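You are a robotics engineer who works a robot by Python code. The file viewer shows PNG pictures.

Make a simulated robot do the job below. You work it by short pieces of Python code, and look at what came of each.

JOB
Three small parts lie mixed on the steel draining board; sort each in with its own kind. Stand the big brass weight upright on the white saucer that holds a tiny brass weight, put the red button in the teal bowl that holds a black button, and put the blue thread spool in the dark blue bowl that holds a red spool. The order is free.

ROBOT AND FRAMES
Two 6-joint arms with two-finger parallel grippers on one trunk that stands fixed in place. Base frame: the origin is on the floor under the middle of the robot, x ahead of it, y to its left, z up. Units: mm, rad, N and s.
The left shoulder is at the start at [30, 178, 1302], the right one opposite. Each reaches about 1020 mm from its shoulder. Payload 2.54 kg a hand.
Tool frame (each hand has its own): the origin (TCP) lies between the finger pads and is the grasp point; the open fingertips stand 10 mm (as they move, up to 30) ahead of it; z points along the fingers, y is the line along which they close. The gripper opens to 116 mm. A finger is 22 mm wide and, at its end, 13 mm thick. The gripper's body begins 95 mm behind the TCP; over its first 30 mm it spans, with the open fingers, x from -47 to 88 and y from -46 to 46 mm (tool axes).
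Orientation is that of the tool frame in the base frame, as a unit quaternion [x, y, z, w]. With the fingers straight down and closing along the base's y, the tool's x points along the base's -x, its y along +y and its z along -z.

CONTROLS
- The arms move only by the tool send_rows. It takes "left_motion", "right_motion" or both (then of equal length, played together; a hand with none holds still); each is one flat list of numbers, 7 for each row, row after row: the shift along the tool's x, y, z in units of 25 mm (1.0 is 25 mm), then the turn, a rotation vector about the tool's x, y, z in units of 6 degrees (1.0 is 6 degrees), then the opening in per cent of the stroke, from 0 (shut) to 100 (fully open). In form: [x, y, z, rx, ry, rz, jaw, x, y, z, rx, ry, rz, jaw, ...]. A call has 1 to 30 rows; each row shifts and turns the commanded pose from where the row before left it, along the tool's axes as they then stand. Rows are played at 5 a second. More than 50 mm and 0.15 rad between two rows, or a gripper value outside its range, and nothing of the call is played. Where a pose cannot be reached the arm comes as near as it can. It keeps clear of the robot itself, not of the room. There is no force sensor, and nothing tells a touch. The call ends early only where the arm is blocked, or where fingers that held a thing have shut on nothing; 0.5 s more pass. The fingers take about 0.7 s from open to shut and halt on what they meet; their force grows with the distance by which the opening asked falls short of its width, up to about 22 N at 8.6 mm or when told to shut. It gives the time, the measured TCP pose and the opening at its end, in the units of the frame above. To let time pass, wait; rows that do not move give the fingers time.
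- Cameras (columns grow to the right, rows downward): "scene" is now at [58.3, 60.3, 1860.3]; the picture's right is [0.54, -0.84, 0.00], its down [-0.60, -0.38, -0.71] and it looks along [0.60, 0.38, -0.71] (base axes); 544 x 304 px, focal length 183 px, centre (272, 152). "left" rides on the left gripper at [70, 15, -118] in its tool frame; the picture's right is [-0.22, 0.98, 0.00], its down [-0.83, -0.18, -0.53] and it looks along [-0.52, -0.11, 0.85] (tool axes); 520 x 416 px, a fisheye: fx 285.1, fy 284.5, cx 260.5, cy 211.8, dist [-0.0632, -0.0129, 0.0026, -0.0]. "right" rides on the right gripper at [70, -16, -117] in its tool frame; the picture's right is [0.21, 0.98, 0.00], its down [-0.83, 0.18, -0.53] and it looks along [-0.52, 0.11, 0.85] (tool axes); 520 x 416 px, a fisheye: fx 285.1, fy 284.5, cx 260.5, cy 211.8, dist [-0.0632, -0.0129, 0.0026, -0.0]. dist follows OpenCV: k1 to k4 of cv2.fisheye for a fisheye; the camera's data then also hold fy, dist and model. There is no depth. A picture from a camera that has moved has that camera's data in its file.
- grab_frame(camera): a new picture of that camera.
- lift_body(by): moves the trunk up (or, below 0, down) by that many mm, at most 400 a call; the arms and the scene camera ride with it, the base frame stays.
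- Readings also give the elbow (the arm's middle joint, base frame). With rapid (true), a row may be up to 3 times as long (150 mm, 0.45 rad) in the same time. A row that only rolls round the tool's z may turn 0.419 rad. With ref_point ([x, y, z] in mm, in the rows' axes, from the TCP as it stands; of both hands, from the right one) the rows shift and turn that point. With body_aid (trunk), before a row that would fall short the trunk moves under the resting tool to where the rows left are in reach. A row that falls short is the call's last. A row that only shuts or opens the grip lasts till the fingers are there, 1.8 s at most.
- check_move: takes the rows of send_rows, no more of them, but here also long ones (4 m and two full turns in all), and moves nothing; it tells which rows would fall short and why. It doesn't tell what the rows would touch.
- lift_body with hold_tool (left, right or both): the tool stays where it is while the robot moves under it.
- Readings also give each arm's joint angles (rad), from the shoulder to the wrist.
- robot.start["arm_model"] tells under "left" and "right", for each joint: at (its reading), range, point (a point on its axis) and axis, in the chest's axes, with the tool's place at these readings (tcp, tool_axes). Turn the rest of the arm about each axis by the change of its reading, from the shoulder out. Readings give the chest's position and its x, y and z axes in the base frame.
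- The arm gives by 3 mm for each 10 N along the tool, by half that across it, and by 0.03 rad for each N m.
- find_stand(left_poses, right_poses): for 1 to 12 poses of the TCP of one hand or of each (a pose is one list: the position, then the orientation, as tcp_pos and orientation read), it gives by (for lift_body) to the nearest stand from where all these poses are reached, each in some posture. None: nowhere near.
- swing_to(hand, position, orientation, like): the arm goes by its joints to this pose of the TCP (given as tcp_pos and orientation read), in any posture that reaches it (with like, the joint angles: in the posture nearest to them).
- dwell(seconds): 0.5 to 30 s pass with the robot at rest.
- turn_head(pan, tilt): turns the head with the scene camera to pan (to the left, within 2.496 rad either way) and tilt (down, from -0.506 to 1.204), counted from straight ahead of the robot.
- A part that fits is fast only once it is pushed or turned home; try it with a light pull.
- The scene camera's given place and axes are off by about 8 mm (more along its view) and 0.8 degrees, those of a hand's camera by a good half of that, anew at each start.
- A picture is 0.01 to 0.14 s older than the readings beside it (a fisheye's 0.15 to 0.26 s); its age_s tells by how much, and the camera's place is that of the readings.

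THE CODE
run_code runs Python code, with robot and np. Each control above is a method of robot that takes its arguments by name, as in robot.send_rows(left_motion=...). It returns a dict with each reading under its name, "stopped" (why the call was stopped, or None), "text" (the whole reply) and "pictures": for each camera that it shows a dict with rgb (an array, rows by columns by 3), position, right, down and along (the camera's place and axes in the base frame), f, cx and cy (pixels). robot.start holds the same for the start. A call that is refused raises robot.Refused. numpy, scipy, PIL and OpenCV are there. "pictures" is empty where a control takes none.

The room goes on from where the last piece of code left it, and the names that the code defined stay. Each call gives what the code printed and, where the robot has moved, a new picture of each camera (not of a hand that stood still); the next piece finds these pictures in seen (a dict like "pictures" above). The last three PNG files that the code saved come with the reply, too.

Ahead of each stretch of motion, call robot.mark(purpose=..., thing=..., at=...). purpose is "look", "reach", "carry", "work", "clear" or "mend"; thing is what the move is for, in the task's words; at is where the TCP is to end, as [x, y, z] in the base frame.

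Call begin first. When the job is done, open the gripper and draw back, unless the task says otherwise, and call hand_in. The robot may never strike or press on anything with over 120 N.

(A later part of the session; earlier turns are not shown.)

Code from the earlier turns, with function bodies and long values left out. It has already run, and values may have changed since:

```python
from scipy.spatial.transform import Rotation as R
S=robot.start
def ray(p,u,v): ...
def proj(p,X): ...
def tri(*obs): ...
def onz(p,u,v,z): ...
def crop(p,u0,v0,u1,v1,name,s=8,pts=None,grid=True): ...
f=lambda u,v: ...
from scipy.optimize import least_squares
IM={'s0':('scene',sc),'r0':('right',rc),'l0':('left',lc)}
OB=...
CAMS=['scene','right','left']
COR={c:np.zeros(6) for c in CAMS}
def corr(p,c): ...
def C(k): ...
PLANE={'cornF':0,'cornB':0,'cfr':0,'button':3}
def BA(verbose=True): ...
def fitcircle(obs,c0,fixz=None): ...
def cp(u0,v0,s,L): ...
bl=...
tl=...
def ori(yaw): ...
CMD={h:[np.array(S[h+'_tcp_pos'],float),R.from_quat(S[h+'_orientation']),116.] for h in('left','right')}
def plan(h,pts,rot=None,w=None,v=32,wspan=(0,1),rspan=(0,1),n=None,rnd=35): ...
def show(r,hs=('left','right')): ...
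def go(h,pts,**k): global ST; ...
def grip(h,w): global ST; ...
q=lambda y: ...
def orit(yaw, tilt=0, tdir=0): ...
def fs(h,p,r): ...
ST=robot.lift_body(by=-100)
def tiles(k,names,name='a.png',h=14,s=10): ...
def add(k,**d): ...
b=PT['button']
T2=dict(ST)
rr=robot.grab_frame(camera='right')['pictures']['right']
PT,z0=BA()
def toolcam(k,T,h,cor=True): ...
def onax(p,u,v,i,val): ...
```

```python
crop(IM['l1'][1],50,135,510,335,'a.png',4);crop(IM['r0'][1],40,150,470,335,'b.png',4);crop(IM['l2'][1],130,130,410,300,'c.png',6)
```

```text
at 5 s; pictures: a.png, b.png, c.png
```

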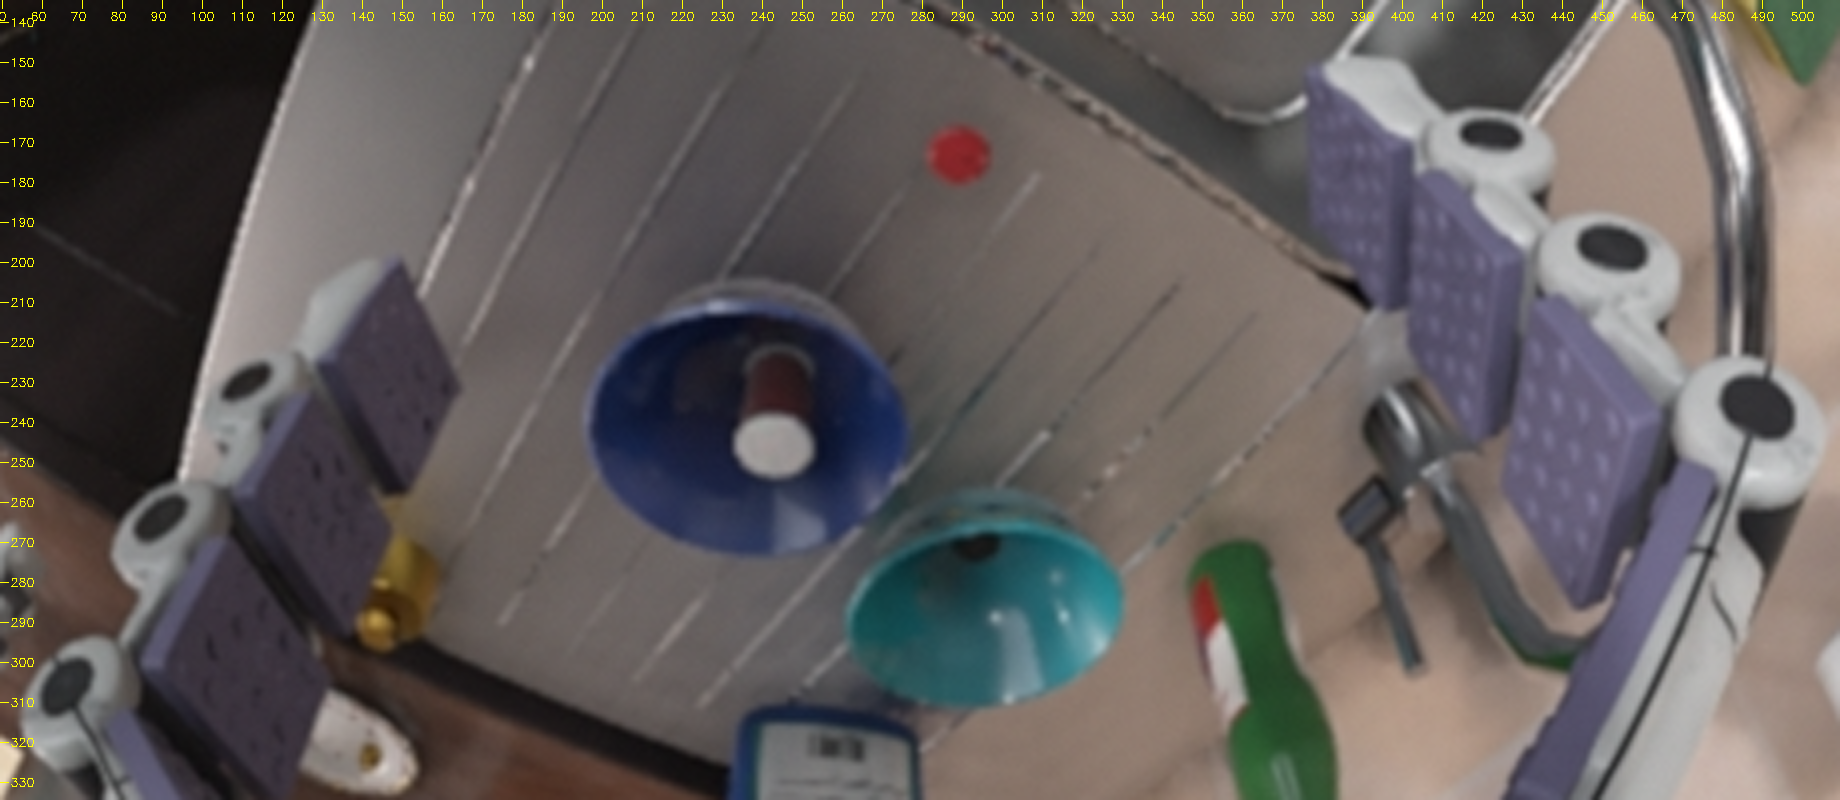

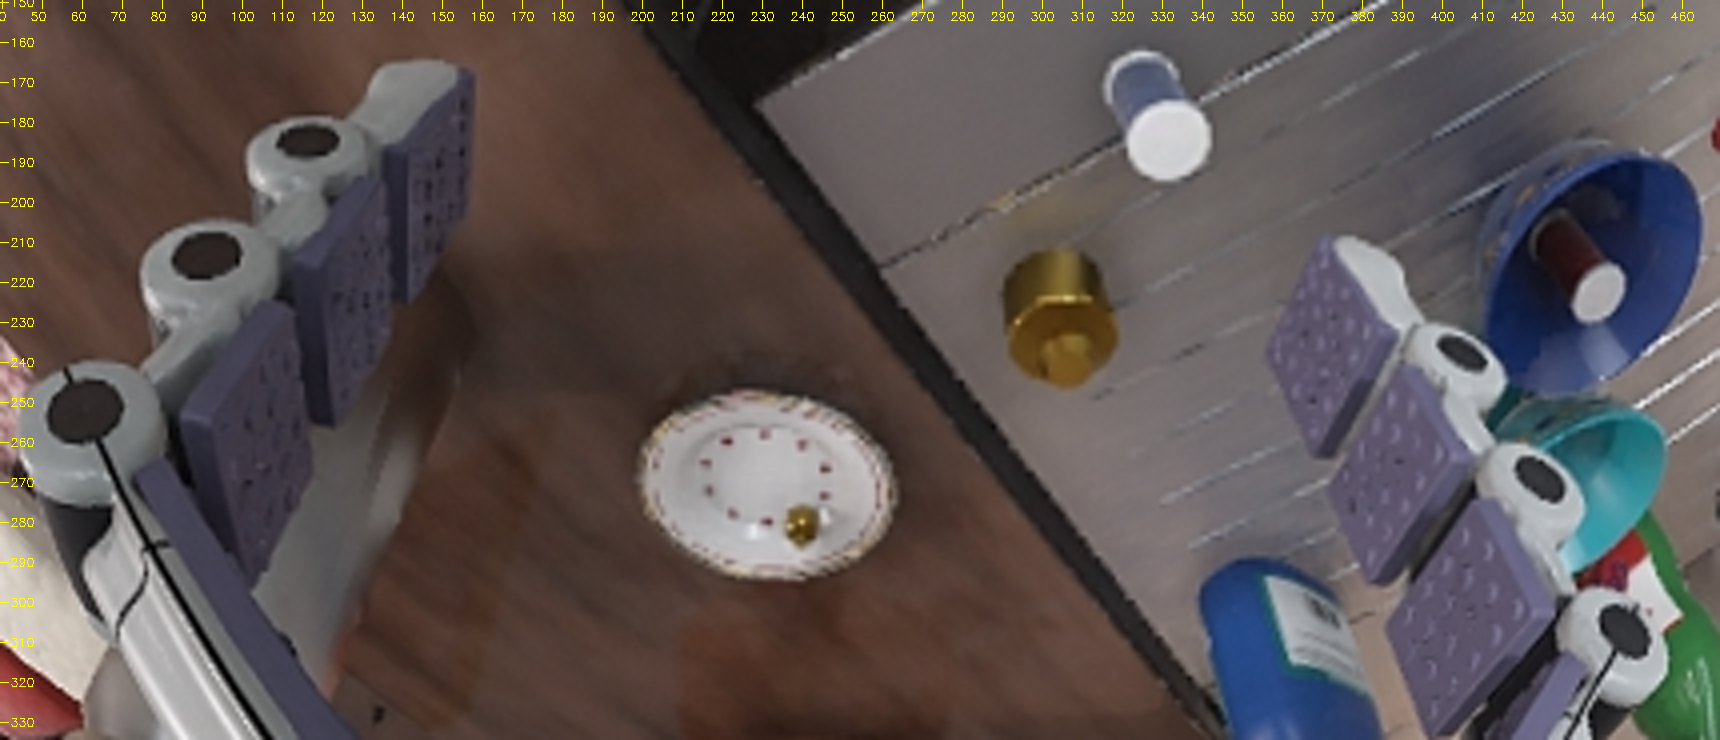

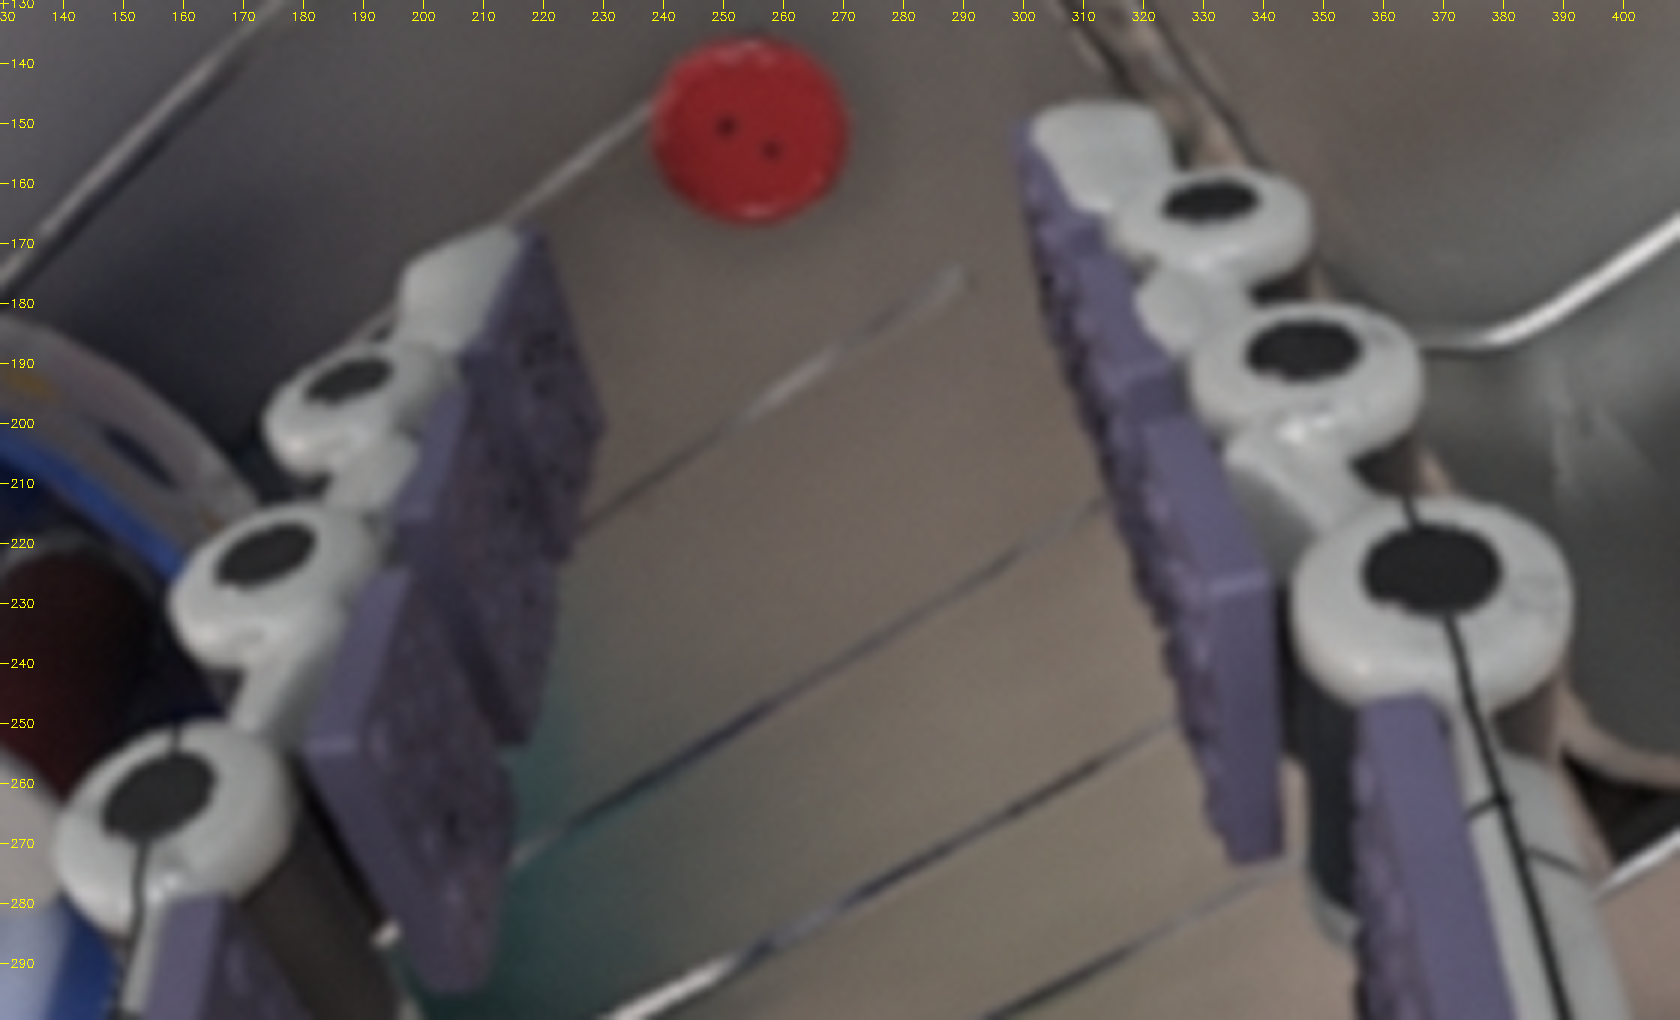

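```python
FN=['n-','f-','n+','f+','1-','2-','3-','1+','2+','3+']
def fd(u0,v0,s,L): return {n:cp(u0,v0,s,[x])[0] for n,x in zip(FN,L) if x}
FO=[('left',115.9,fd(50,135,4,[(398,260),(462,385),(1306,68),(1309,213),(246,384),(161,520),(68,685),(1491,135),(1612,248),(1758,407)])),
('right',115.9,fd(40,150,4,[(474,72),(473,205),(1324,237),(1266,352),(307,142),(207,256),(85,412),(1462,353),(1541,478),(1625,632)])),
('left',42.1,fd(130,130,6,[(534,228),(607,420),(1015,122),None,(349,381),(265,556),(159,797),(1210,202),(1304,350),(1431,570)]))]
def avgcam(L):
    q=dict(L[0])
    for a in('position','right','down','along'):q[a]=np.mean([x[a] for x in L],0)
    return q
TC={'left':avgcam([toolcam('l0',S,'left',False),toolcam('l2',T2,'left',False)]),'right':avgcam([toolcam('r0',S,'right',False),toolcam('r1b',T2,'right',False)])}
print(TC['left']['position'],TC['right']['position'])
def BA(verbose=True):
    global FG
    names=[n for n in OB if len(OB[n])>1];ks=list(IM)
    X0=[tri(*[(C(k),*uv) for k,uv in OB[n].items()])[0] for n in names]
    sig=np.array([[5,5,9,.009,.009,.009],[3,3,5,.006,.006,.006],[3,3,5,.006,.006,.006]])
    sn=np.array([.6,.6,.6,.002,.002,.002]);ws=sorted({round(f[1]) for f in FO},reverse=True)
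    nk=6*len(ks);nf=11+len(ws)
    def res(x,out=None):
        cs=x[:18].reshape(3,6)*sig;z0=x[18];N=x[19:19+nk].reshape(-1,6);F=x[19+nk:19+nk+nf];X=x[19+nk+nf:].reshape(-1,3)
        cam={k:corr(IM[k][1],cs[CAMS.index(IM[k][0])]+N[i]*sn) for i,k in enumerate(ks)}
        r=list(x[:18])+list(N.ravel())+[(F[0]-11)/.5,F[1]/.7,(F[11]-10)/.7]
        for h,w,d in FO:
            c=corr(TC[h],cs[CAMS.index(h)]);zt=F[11+ws.index(round(w))];ee=[]
            for n,uv in d.items():
                sg=1 if n[1]=='+' else -1
                if n[0] in'nf':Y=[F[0]*(1 if n[0]=='n' else -1),sg*(w/2+F[1]),zt];s_=1
                else:g=F[2+3*(int(n[0])-1):][:3];Y=[g[0],sg*(w/2+g[1]),zt-g[2]];s_=.5
                e=proj(c,Y)-uv;r+=list(e/s_);ee.append(e.round(1).tolist())
            if out is not None and verbose:print(h,w,ee)
        for n,Xi in zip(names,X):
            e={k:(proj(cam[k],Xi)-uv) for k,uv in OB[n].items()}
            for k in e:r+=list(e[k]/.4)
            if n in PLANE:r.append((Xi[2]-z0-PLANE[n])/1.5)
            if out is not None: out[n]=(Xi.round(1),{k:e[k].round(1).tolist() for k in e})
        return np.array(r)
    s=least_squares(res,np.r_[np.zeros(18),898,np.zeros(nk),[11,0,12,10,20,12,10,40,12,10,60,10],[28]*(len(ws)-1),np.ravel(X0)],loss='soft_l1',f_scale=2)
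    o={};res(s.x,o);sd=np.sqrt(np.diag(np.linalg.pinv(s.jac.T@s.jac)))
    for i,c in enumerate(CAMS):COR[c]=(s.x[:18].reshape(3,6)*sig)[i]
    FG=s.x[19+nk:19+nk+nf]
    if verbose:
        for c in CAMS:print(c,COR[c].round(4))
        print('z0',s.x[18].round(1),sd[18].round(1),'finger',FG.round(1),ws)
        for i,n in enumerate(names):print(n,o[n][0],sd[19+nk+nf+3*i:][:3].round(1),o[n][1])
    return {n:o[n][0] for n in o},s.x[18]
PT,z0=BA()
```

```text
[  70.44826564   15.88732441 -117.23714977] [  69.43553103  -15.28553103 -117.68102894]
left 115.9 [[0.5, -0.7], [-0.6, -0.3], [-0.0, 0.2], [0.8, 1.1], [0.1, -0.1], [-0.2, -0.3], [-0.3, 0.5], [0.1, 0.1], [0.0, 0.1], [-0.3, -0.1]]
right 115.9 [[0.3, -0.2], [-1.0, 0.9], [-0.6, -0.6], [0.3, -0.2], [0.2, -0.0], [-0.1, 0.1], [-0.0, 0.2], [0.3, -0.1], [-0.1, -0.0], [-0.2, -0.3]]
left 42.1 [[1.1, -0.5], [-0.7, -0.2], [-0.6, 0.4], [-0.0, 0.2], [0.1, 0.0], [-0.0, -0.0], [0.0, 0.1], [0.0, 0.1], [0.1, -0.2]]
scene [ 0.7893 -0.518  -7.6514  0.0012 -0.0014 -0.0069]
right [-2.9637 -3.6953 -3.9978  0.0052  0.0037  0.0028]
left [-1.0144  2.1634  7.4367 -0.003  -0.0059  0.009 ]
z0 898.2 1.8 finger [10.5  0.6 11.6 12.8 26.5 11.5 13.5 50.4 11.5 14.1 74.5 10.  29.7] [116, 42]
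button [543.  387.8 901.5] [1.  0.7 1.7] {'r0': [-0.2, -0.0], 'l0': [0.4, 0.0], 's0': [-0.1, 0.1], 'r1': [0.1, 0.0], 'l1': [0.2, 0.0], 'l2': [-0.2, -0.1]}
redtop [622.9 297.1 952. ] [1.  0.7 1.5] {'r0': [-0.0, -0.0], 'l0': [0.2, -0.2], 's0': [-0.2, -0.3], 'r1': [-0.2, 0.1], 'l1': [-0.1, -0.3], 'l2': [-0.1, 0.1]}
drain [389.6 569.9 753.1] [1.3 1.4 2.8] {'r0': [0.4, -0.1], 'l0': [-0.1, -0.1], 's0': [-0.0, 0.4], 'l1': [-0.1, 0.1], 'l2': [-0.0, 0.3]}
cornF [403.5 304.2 897.4] [1.  0.7 1.6] {'r0': [0.1, 0.1], 'l0': [0.0, 0.2], 's0': [0.4, 0.2], 'r1': [0.3, -0.5], 'l1': [0.1, 0.1]}
cornB [656.1 555.8 899. ] [1.6 1.6 2. ] {'r0': [-0.2, 0.1], 'l0': [-0.7, 0.3], 's0': [-0.1, -0.4], 'r1': [-0.2, 0.4], 'l2': [0.4, -0.4]}
tiny [824.6 -13.8 936.4] [1.8 0.9 2. ] {'r0': [0.1, 0.1], 'l0': [0.0, -0.1], 's0': [0.2, 0.0], 'r1': [0.0, -0.0], 'l1': [-0.0, -0.1], 'l2': [-0.0, 0.0]}
bluetop [606.1  76.5 945.6] [1.9 1.6 3.5] {'r0': [-0.1, 0.0], 's0': [0.0, -0.2], 'r1': [0.1, -0.0]}
cfr [645.5 -65.3 897.9] [1.6 0.8 2.3] {'r0': [0.1, -0.2], 's0': [-0.3, 0.2], 'r1': [-0.1, 0.3]}
wknob [703.6  68.8 952.9] [1.4 0.8 1.9] {'r0': [0.3, -0.0], 'l0': [0.0, -0.2], 'r1': [-0.3, 0.1]}
dotA [793.8  -9.  930.4] [1.8 0.9 2.1] {'r0': [-0.1, 0.1], 'l0': [-0.1, 0.0], 'r1': [0.1, -0.1], 'l1': [0.0, 0.0]}
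dotB [809.8  -6.3 930.2] [1.9 0.9 2.1] {'r0': [-0.0, -0.0], 'l0': [-0.0, 0.1], 'r1': [0.0, -0.1], 'l1': [0.0, 0.2]}
black [738.1 361.3 906.5] [6.4 1.2 8.2] {'l0': [-0.0, -0.0], 's0': [0.0, -0.0]}
at 5 s; pictures: none, as the robot has not moved
```

```python
robot.mark(purpose='reach',thing='red button',at=[543,388,929])
r=go('left',[[542.6,387.8,955],[542.6,387.8,930]],w=38,v=18,rnd=20)
```

```text
t 6.3 stopped None chest [9.3, 8.9, 1204.4]
left [540.1, 388.3, 930.0] cmd [542.6 387.8 930. ] roterr [-0.0007  0.0039 -0.0033] w 38.4 elbow [267.5, 274.3, 1447.6]
at 6 s; pictures: scene, left
```

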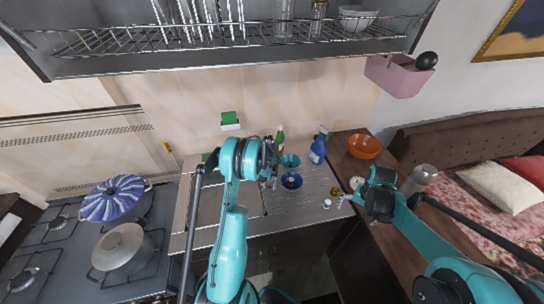

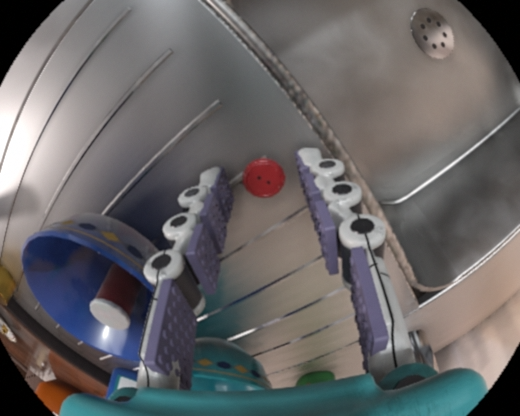

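```python
IM['l3']=('left',seen['left']);T3=dict(ST)
tiles('l3',['button','redtop','drain','cornB'],'a.png',h=24,s=6);crop(seen['left'],190,130,340,240,'b.png',8)
print(toolcam('l3',T3,'left',False)['position'])
```

```text
[  68.37340313   14.8705841  -118.32127228]
at 6 s; pictures: a.png, b.png
```

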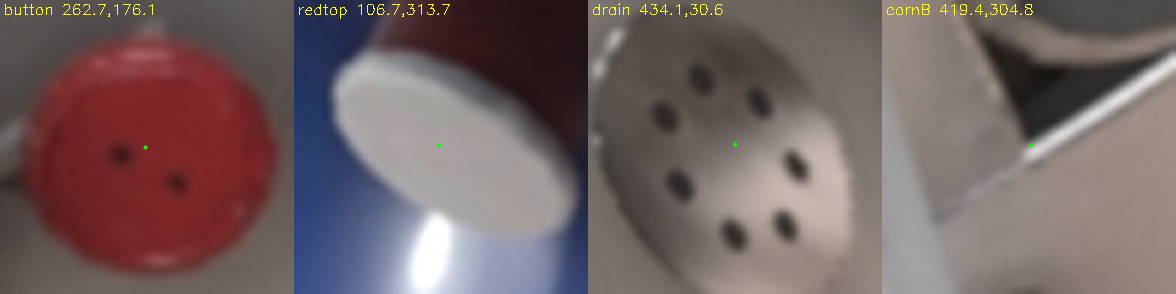

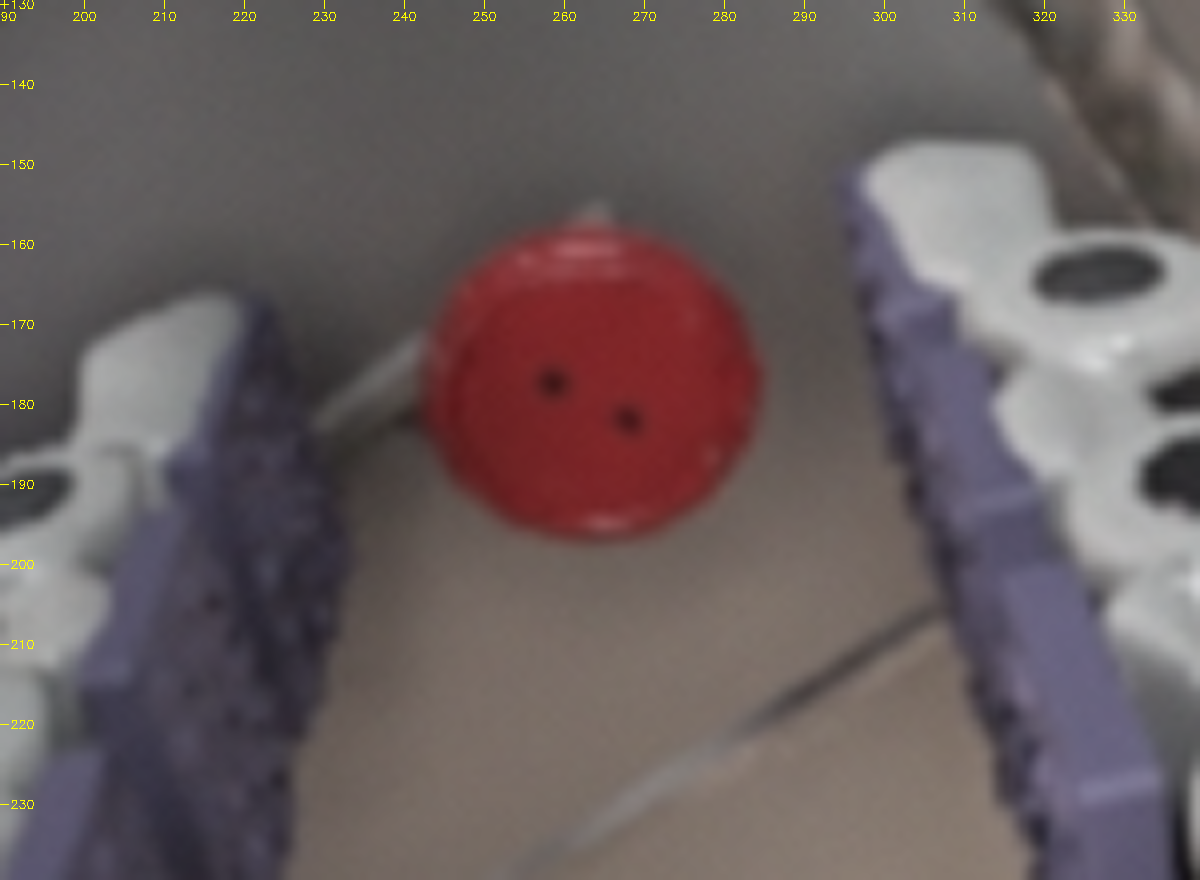

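```python
g=robot.grab_frame(camera='left');print(g['text']);print(g['pictures']['left']['position'],IM['l3'][1]['position'])
TC['left']['position']=np.array([70,15.3,-117.8]);TC['right']['position']=np.array([69.8,-15.7,-117.3])
add('l3',button=(263.4,179.2),redtop=(108.8,315),drain=(433.7,33.1),cornB=(418.2,305.4))
PT,z0=BA()
zb=PT['button'][2]
print(fitcircle({'l2':cp(160,120,6,[(472,195),(500,125),(570,95),(640,125),(668,190),(640,258),(572,285),(500,258)]),'l3':cp(190,130,8,[(422,385),(470,275),(595,228),(715,272),(763,385),(715,497),(595,543),(470,497)])},[540,390,900,11]))
tc=corr(TC['left'],COR['left'])
print([proj(tc,[11.6,s*(19.2+12.8),30-26.5]).round(1) for s in(-1,1)],cp(190,130,8,[(12,500),(1098,275)]))
```

```text
taken
[ 471.2  379.2 1048.6] [ 471.2  379.2 1048.6]
left 115.9 [[0.5, -0.8], [-0.6, -0.4], [-0.0, 0.2], [0.7, 1.0], [0.1, -0.2], [-0.2, -0.3], [-0.3, 0.5], [0.0, 0.1], [-0.0, 0.1], [-0.4, -0.1]]
right 115.9 [[0.3, -0.1], [-0.9, 1.0], [-0.6, -0.5], [0.3, -0.1], [0.2, 0.0], [-0.1, 0.1], [-0.1, 0.1], [0.3, -0.1], [-0.1, 0.0], [-0.1, -0.3]]
left 42.1 [[1.0, -0.5], [-0.7, -0.2], [-0.5, 0.4], [-0.1, 0.1], [0.1, 0.0], [0.1, -0.0], [0.0, 0.1], [0.0, 0.1], [0.1, -0.1]]
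scene [ 0.5663 -0.6557 -8.6496  0.0017 -0.0015 -0.0071]
right [-2.3732 -3.2098 -4.1792  0.0048  0.0021  0.0028]
left [-0.7207  1.1481  7.5212 -0.005  -0.0047  0.0091]
z0 897.1 1.7 finger [10.5  0.6 11.7 12.8 26.6 11.6 13.5 50.5 11.7 14.  74.6 10.  29.6] [116, 42]
button [543.8 388.7 900.5] [0.9 0.5 1.6] {'r0': [-0.2, -0.1], 'l0': [0.3, 0.0], 's0': [-0.1, 0.1], 'r1': [0.1, -0.0], 'l1': [0.1, 0.0], 'l2': [-0.1, 0.0], 'l3': [-0.0, -0.1]}
redtop [623.8 297.8 951.1] [0.9 0.6 1.4] {'r0': [-0.1, -0.1], 'l0': [0.2, -0.3], 's0': [-0.2, -0.3], 'r1': [-0.2, 0.1], 'l1': [-0.1, -0.4], 'l2': [0.0, 0.2], 'l3': [-0.1, 0.0]}
drain [390.5 571.7 750.3] [1.1 1.3 2.5] {'r0': [0.3, -0.1], 'l0': [-0.0, -0.1], 's0': [-0.0, 0.5], 'l1': [-0.1, 0.1], 'l2': [-0.1, 0.5], 'l3': [0.1, -0.3]}
cornF [404.  305.  896.4] [0.9 0.6 1.6] {'r0': [0.1, 0.1], 'l0': [0.0, 0.2], 's0': [0.4, 0.2], 'r1': [0.3, -0.5], 'l1': [0.1, 0.1]}
cornB [657.5 557.5 897.5] [1.4 1.4 1.8] {'r0': [-0.2, 0.2], 'l0': [-0.6, 0.3], 's0': [-0.1, -0.4], 'r1': [-0.2, 0.5], 'l2': [0.2, -0.6], 'l3': [0.1, 0.1]}
tiny [826.2 -13.8 935.7] [1.7 0.8 1.9] {'r0': [0.1, 0.1], 'l0': [0.0, -0.0], 's0': [0.3, 0.0], 'r1': [0.0, -0.0], 'l1': [-0.0, -0.1], 'l2': [0.0, 0.0]}
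bluetop [606.7  76.8 945.2] [1.9 1.6 3.5] {'r0': [-0.1, -0.0], 's0': [0.0, -0.2], 'r1': [0.1, -0.0]}
cfr [646.6 -65.4 896.8] [1.5 0.8 2.3] {'r0': [0.1, -0.2], 's0': [-0.3, 0.2], 'r1': [-0.1, 0.2]}
wknob [704.7  69.1 952.2] [1.4 0.8 1.8] {'r0': [0.3, -0.0], 'l0': [0.0, -0.1], 'r1': [-0.3, 0.1]}
dotA [795.3  -8.9 929.7] [1.7 0.8 2. ] {'r0': [-0.1, 0.1], 'l0': [-0.1, 0.1], 'r1': [0.1, -0.1], 'l1': [0.0, 0.0]}
dotB [811.3  -6.3 929.5] [1.8 0.8 2. ] {'r0': [-0.0, -0.0], 'l0': [-0.0, 0.1], 'r1': [0.0, -0.1], 'l1': [0.0, 0.2]}
black [739.4 362.2 905.6] [6.4 1.1 8.2] {'l0': [-0.0, -0.0], 's0': [0.0, -0.1]}
(array([539.8, 388.4, 909.1,  11.4]), np.float64(0.4))
[array([191.4, 191.9]), array([327.1, 163.7])] [(191.0, 192.0), (326.75, 163.875)]
at 6 s; pictures: none, as the robot has not moved
```

```python
rows,end=plan('left',[[544,388.3,927.2]],n=2)
rows+=sum([[0,0,0,0,0,0,x/1.16] for x in (31,24,18,18)],[])
ST=robot.send_rows(left_motion=rows);CMD['left']=end;CMD['left'][2]=18;show(ST,('left',))
g=robot.grab_frame(camera='left')['pictures']['left'];print(g['position']);crop(g,190,130,340,240,'b.png',8)
```

```text
t 7.9 stopped None chest [8.4, 7.5, 1203.2]
left [542.1, 387.6, 928.7] cmd [544.  388.3 927.2] roterr [-0.003   0.0056 -0.0033] w 23.4 elbow [268.9, 270.8, 1442.4]
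[ 471.   379.5 1048.5]
at 8 s; pictures: scene, left, b.png
```

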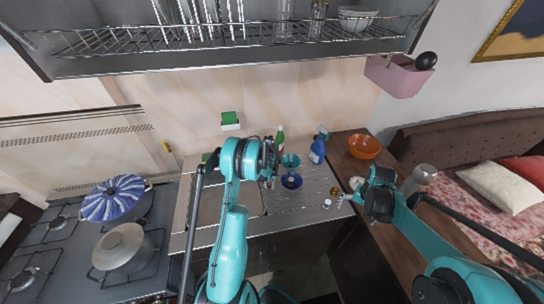

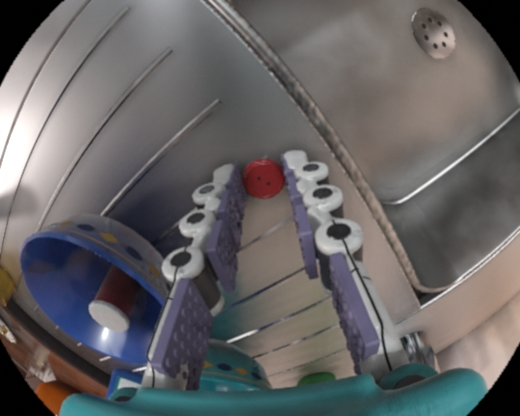

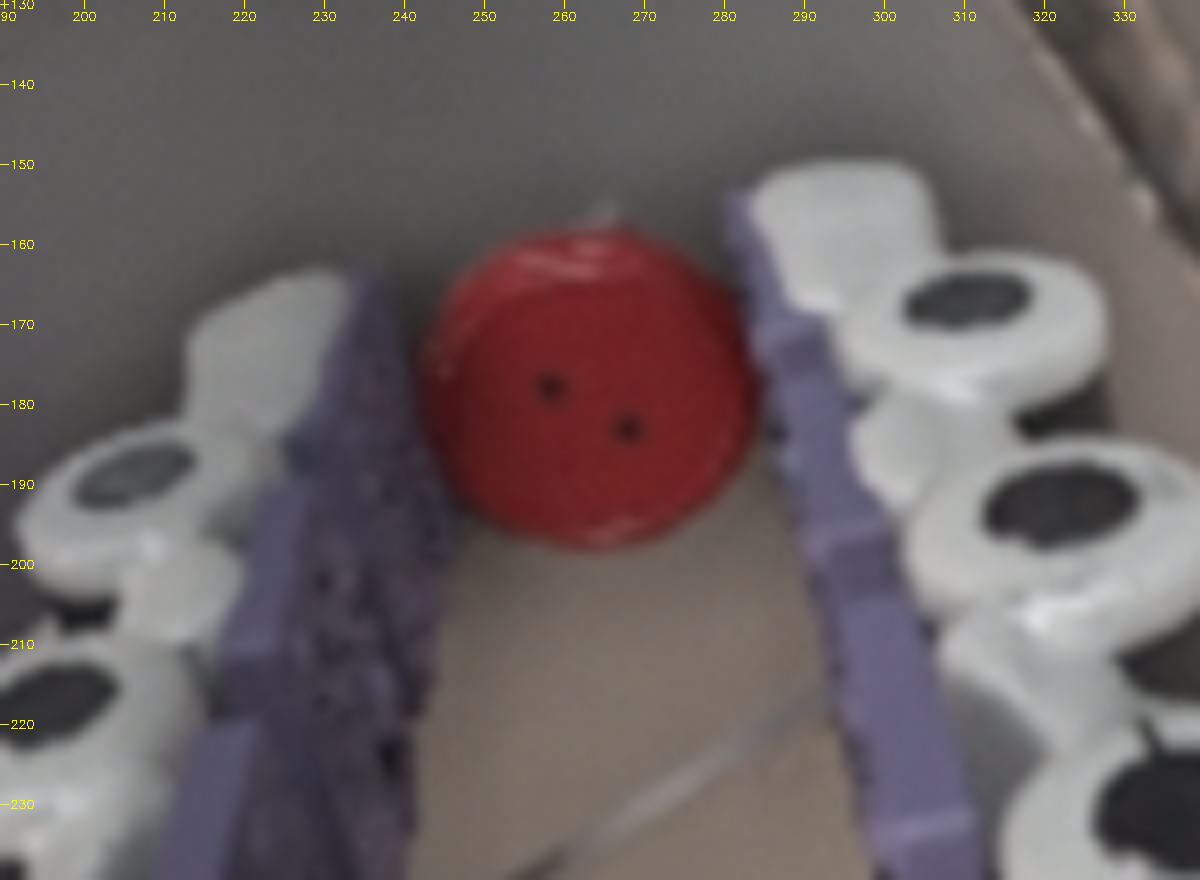

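```python
pts=[[544,388.3,1035],[725,366,1035],[732,364,1005]]
rows,_=plan('left',pts,rnd=50);t=robot.check_move(left_motion=rows)['text'];print(t)
if t.startswith('every'):
    robot.mark(purpose='carry',thing='red button',at=[735,363,945])
    r=go('left',pts,rnd=50)
```

```text
every row is in reach
t 11.2 stopped None chest [9.8, 8.0, 1204.2]
left [732.0, 362.9, 1004.9] cmd [ 732.  364. 1005.] roterr [-0.003   0.0056 -0.0033] w 23.4 elbow [328.3, 257.3, 1370.7]
at 11 s; pictures: scene, left
```

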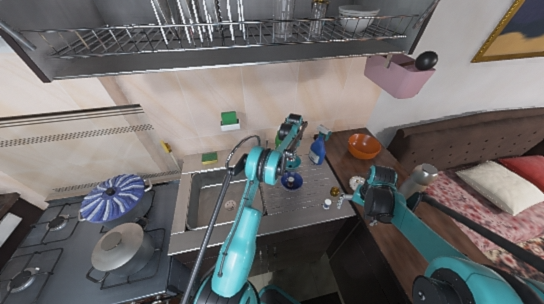

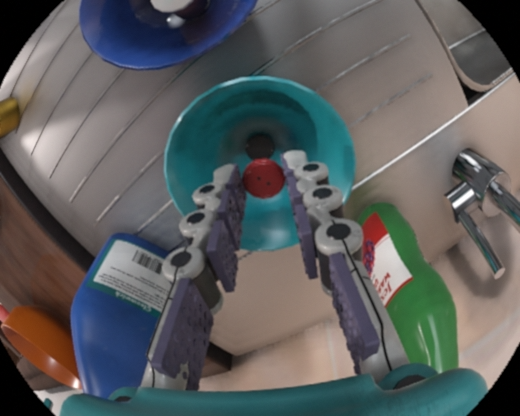

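```python
IM['l4']=('left',seen['left']);T4=dict(ST)
crop(seen['left'],150,65,370,265,'a.png',5)
q4=dict(seen['left']);q4['rgb']=(255*(q4['rgb']/255.)**.55).astype(np.uint8);crop(q4,70,0,270,80,'b.png',6)
crop(seen['scene'],250,105,350,205,'c.png',9)
```

```text
at 11 s; pictures: a.png, b.png, c.png
```

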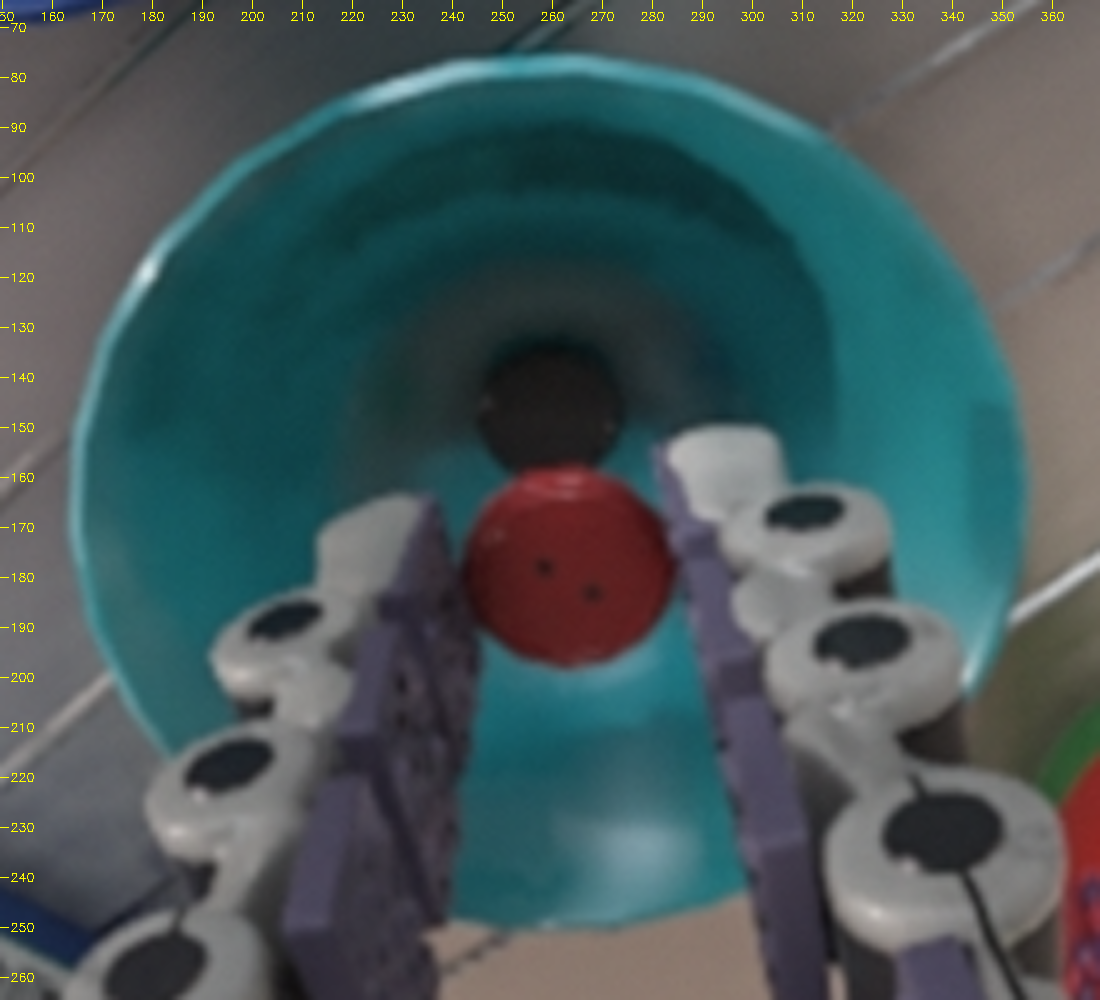

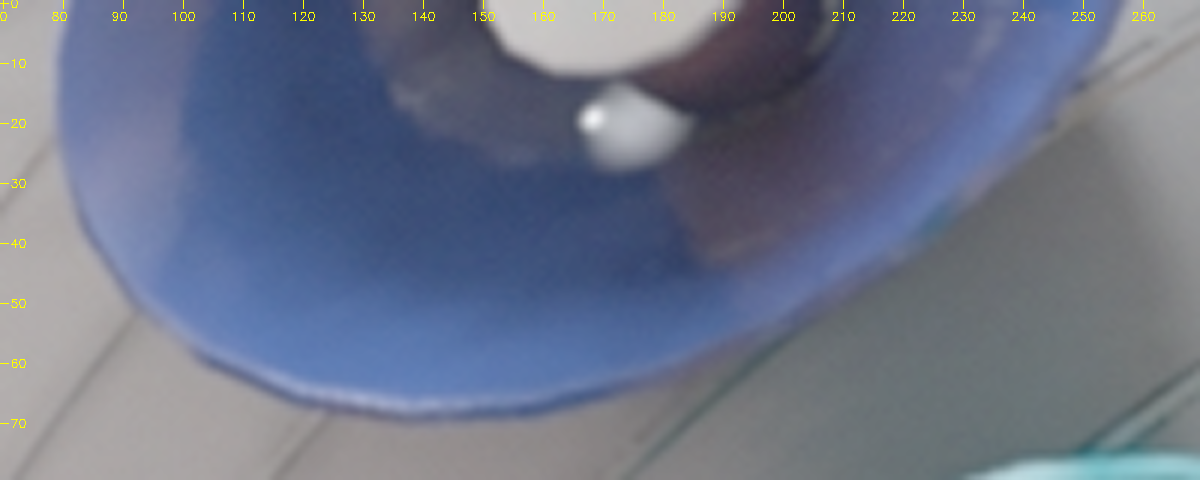

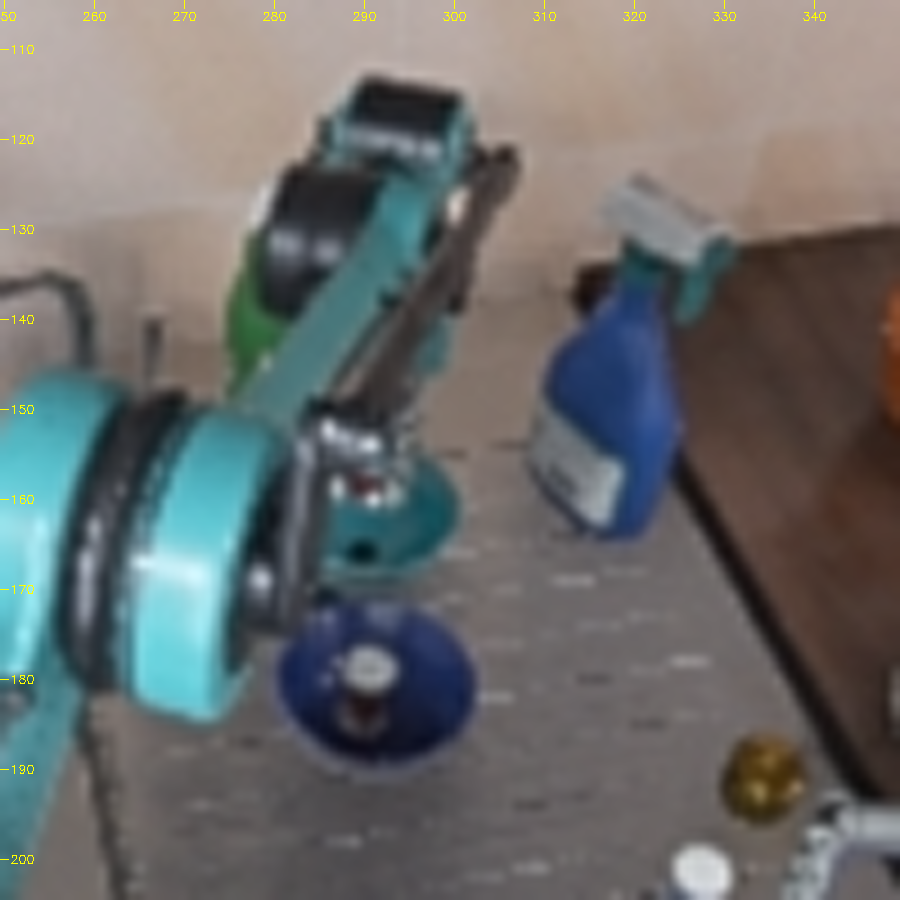

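```python
add('l4',black=(259.7,146.8))
PT,z0=BA(False);print(PT['black'],z0)
tl['l4']=cp(150,65,5,[(70,500),(105,330),(240,155),(400,75),(560,55),(720,82),(880,180),(990,320),(1029,490),(1005,635),(560,928),(700,905),(120,680)])
tl['l1']=cp(185,155,7,[(535,950),(570,875),(680,800),(820,770),(950,810),(1022,910),(980,1020),(880,1080),(760,1100),(620,1060)])
print(fitcircle(tl,[740,360,950,60]))
bl['l1']=cp(185,155,7,[(78,600),(130,480),(240,405),(380,385),(520,430),(620,530),(645,620),(590,745),(480,820),(370,833),(230,800),(120,710)])
bl['l4']=cp(70,0,6,[(57,100),(85,235),(200,355),(420,420),(640,385),(850,290),(1050,120)])
print(fitcircle(bl,[620,290,950,60]))
print(fitcircle({'l4':cp(150,65,5,[(478,410),(500,360),(550,340),(600,360),(624,410),(605,455),(495,455)])},[740,360,905,12],fixz=PT['black'][2]))
print(onz(C('l4'),382,204,900),onz(C('l4'),170,252,900),onz(C('l4'),115,235,900))
```

```text
[740.3 363.2 904.7] 897.0514429208466
(array([740.6, 363.5, 956.7,  62.4]), np.float64(5.3))
(array([616.1, 289.7, 956.6,  61. ]), np.float64(2.3))
(array([740.2, 363.6, 904.7,  11.5]), np.float64(0.2))
[780.7 486.3 900. ] [864.  283.9 900. ] [851.3 220.  900. ]
at 11 s; pictures: none, as the robot has not moved
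```

```python
def gam(p,g=.6):
    q=dict(p);q['rgb']=(255*(q['rgb']/255.)**g).astype(np.uint8);return q
def circ(c,r,z,n=60):
    a=np.linspace(0,2*np.pi,n,endpoint=False);return list(np.stack([c[0]+r*np.cos(a),c[1]+r*np.sin(a),z+0*a],1))
crop(gam(C('l3')),10,195,190,375,'a.png',6,pts=circ((616,289.7),35,898)+circ((616,289.7),61,956.6))
crop(gam(C('l2')),170,285,290,390,'b.png',8,pts=circ((740.5,363.4),35,898)+circ((740.5,363.4),62,956.6))
crop(gam(C('r1')),420,205,510,300,'c.png',10,pts=circ((616,289.7),35,898)+circ((616,289.7),61,956.6))
```

```text
at 11 s; pictures: a.png, b.png, c.png
```

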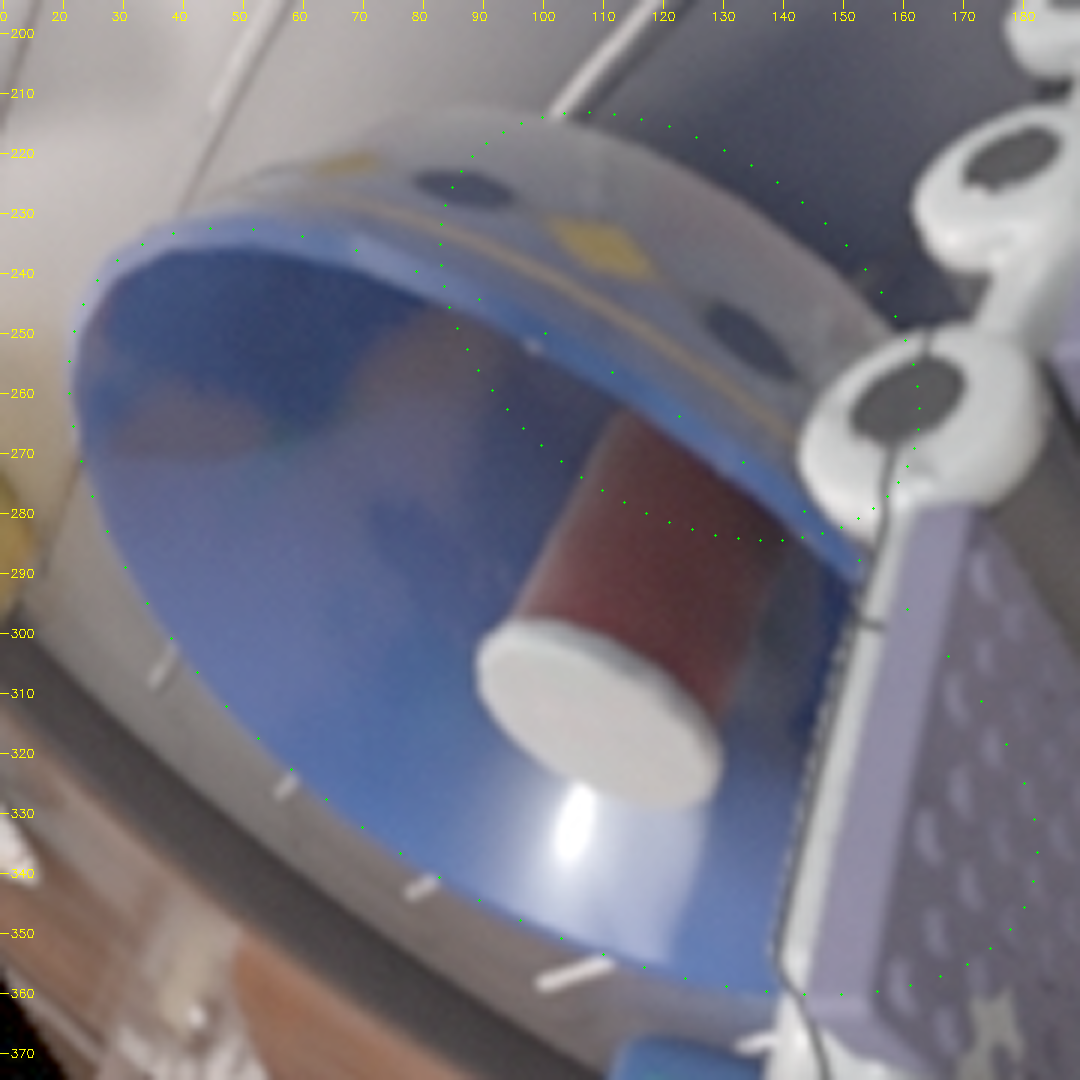

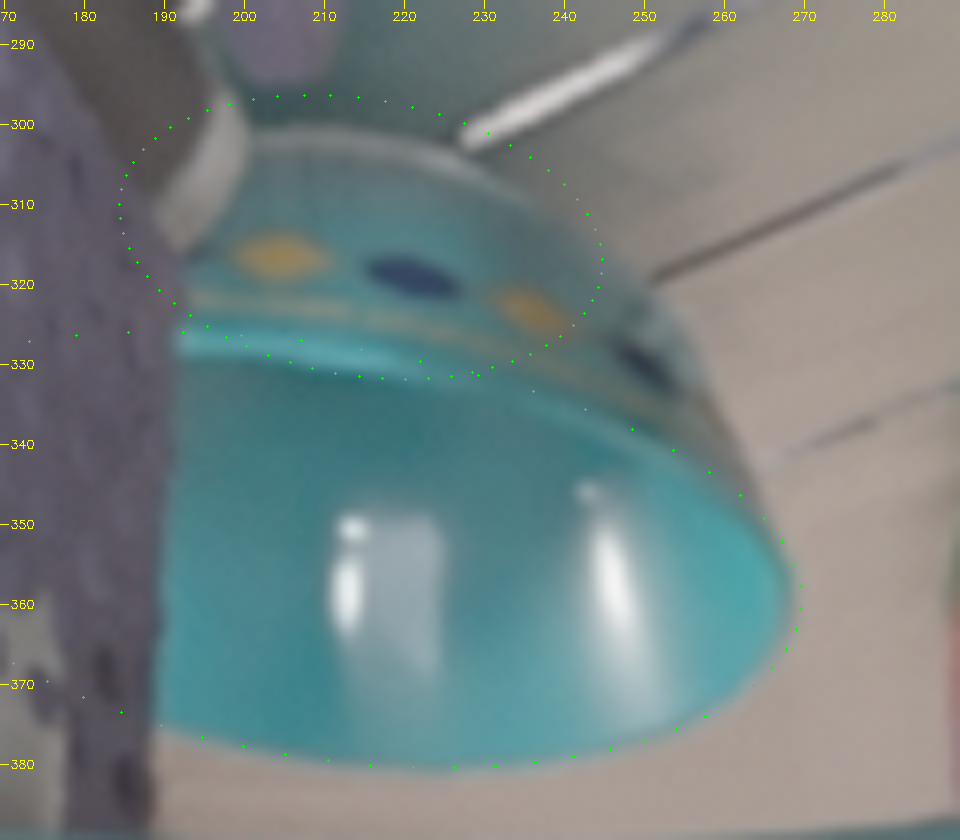

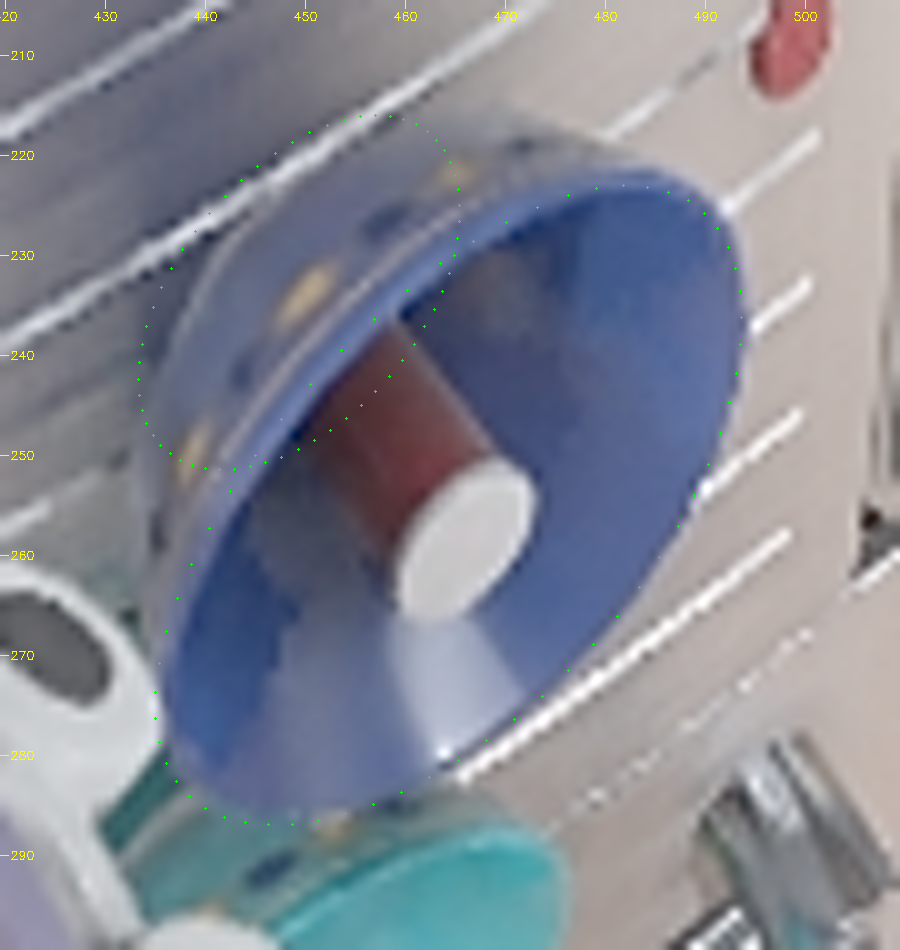

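```python
def hull(c,obs):
    out=[]
    for z in range(898,958,4):
        out.append((z,round(min(np.hypot(*(onz(C(k),u,v,z)[:2]-c)) for k,L in obs.items() for u,v in L),1)))
    return [(a,float(b)) for a,b in out]
print(hull(np.array([616,289.7]),{'l3':cp(10,195,6,[(200,197),(260,170),(320,152),(400,122),(470,108),(560,120),(650,152),(750,210),(850,290)]),'r1':cp(420,205,10,[(137,480),(150,400),(185,320),(225,240),(290,180),(500,107),(570,122),(620,143),(135,560),(143,640)])}))
print(hull(np.array([740.5,363.4]),{'l2':cp(170,285,8,[(320,125),(400,135),(470,160),(540,197),(600,238),(655,288),(700,360),(735,420),(760,480)])}))
print(fitcircle({'l1':cp(185,155,7,[(358,505),(372,475),(418,460),(462,473),(480,505)]),'l0':cp(195,130,7,[(311,485),(325,450),(365,432),(403,448),(418,480)]),'l4':cp(70,0,6,[(837,15),(815,65),(770,97),(710,110),(660,100)])},[624,298,902,15],fixz=902))
print(fitcircle({'l3':cp(10,195,6,[(477,670),(500,730),(580,790),(670,810),(718,775),(690,705),(600,645),(520,632)])},[624,298,902,15],fixz=951))
```

```text
[(898, 26.9), (902, 30.6), (906, 34.5), (910, 38.7), (914, 43.0), (918, 45.6), (922, 48.0), (926, 50.3), (930, 51.9), (934, 54.0), (938, 55.2), (942, 56.4), (946, 58.1), (950, 60.4), (954, 62.7)]
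[(898, 28.5), (902, 32.9), (906, 37.2), (910, 41.1), (914, 44.7), (918, 47.8), (922, 49.8), (926, 51.3), (930, 53.4), (934, 55.0), (938, 56.6), (942, 57.6), (946, 58.9), (950, 61.0), (954, 63.7)]
(array([624.2, 297.3, 901.9,  14.7]), np.float64(1.0))
(array([624.8, 298. , 903.1,  16.3]), np.float64(1.2))
at 11 s; pictures: none, as the robot has not moved
```

```python
d=np.array([np.cos(np.radians(20)),np.sin(np.radians(20))]);xy=np.array([740.5,363.6])-17*d+[.7,.5];print(xy)
robot.mark(purpose='carry',thing='red button',at=[float(xy[0]),float(xy[1]),946])
r=go('left',[[*xy,975],[*xy,946]],v=20,rnd=20)
if r['stopped'] is None:
    robot.mark(purpose='clear',thing='red button',at=[float(xy[0]),float(xy[1]),946])
    grip('left',31)
```

```text
[725.22522545 358.28565756]
t 12.7 stopped None chest [9.8, 8.1, 1204.2]
left [723.7, 357.3, 946.4] cmd [725.2 358.3 946. ] roterr [-0.003   0.0056 -0.0033] w 23.4 elbow [341.0, 258.1, 1350.3]
t 13.3 stopped None chest [9.6, 8.0, 1204.2]
left [724.0, 356.6, 946.8] cmd [725.2 358.3 946. ] roterr [ 0.0023 -0.0016 -0.0033] w 30.9 elbow [339.0, 255.3, 1355.0]
at 13 s; pictures: scene, left
```

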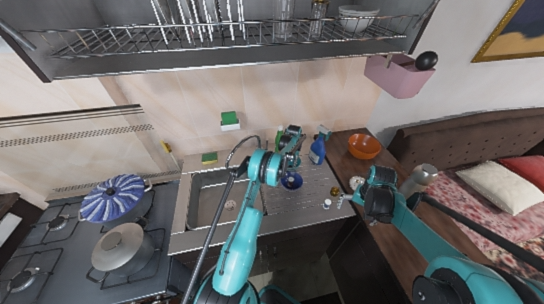

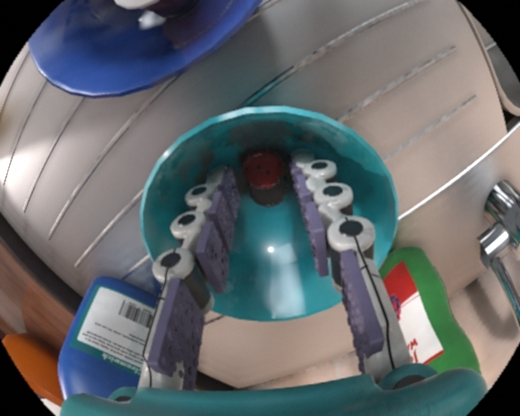

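```python
IM['l5']=('left',seen['left'])
print('tap tip',tri((C('l0'),418,100),(C('l1'),458,120)))
robot.mark(purpose='clear',thing='red button',at=[440,400,1130])
r=go('left',[[*xy,1060],[440,400,1130]],rot=ori(0),w=116,wspan=(.4,1),rspan=(.3,1),rnd=50,v=42)
print(fitcircle({'r0':cp(270,150,8,[(367,178),(375,140),(405,110),(447,100),(490,113),(517,150),(378,212)])},[610,80,900,15],fixz=899))
robot.mark(purpose='reach',thing='blue thread spool',at=[607,77,963])
r=go('right',[[603,71,1040],[607,77,1003]],rot=ori(44),w=56,rnd=40,rspan=(0,.95),wspan=(0,.9))
```

```text
tap tip (array([ 446.7,  589.1, 1039.5]), [0.1, 0.1])
t 16.9 stopped None chest [9.1, 7.3, 1204.1]
left [437.7, 399.3, 1131.0] cmd [ 440.  400. 1130.] roterr [-0.002 -0.004  0.   ] w 113.9 elbow [93.7, 210.7, 1548.3]
(array([607.1,  76.2, 900. ,  15. ]), np.float64(0.2))
t 20.3 stopped None chest [9.6, 7.8, 1204.1]
right [606.4, 74.6, 1003.2] cmd [ 607.   77. 1003.] roterr [-0.0026  0.0011  0.0009] w 56.2 elbow [265.4, -73.5, 1445.3]
at 20 s; pictures: scene, right, left
```

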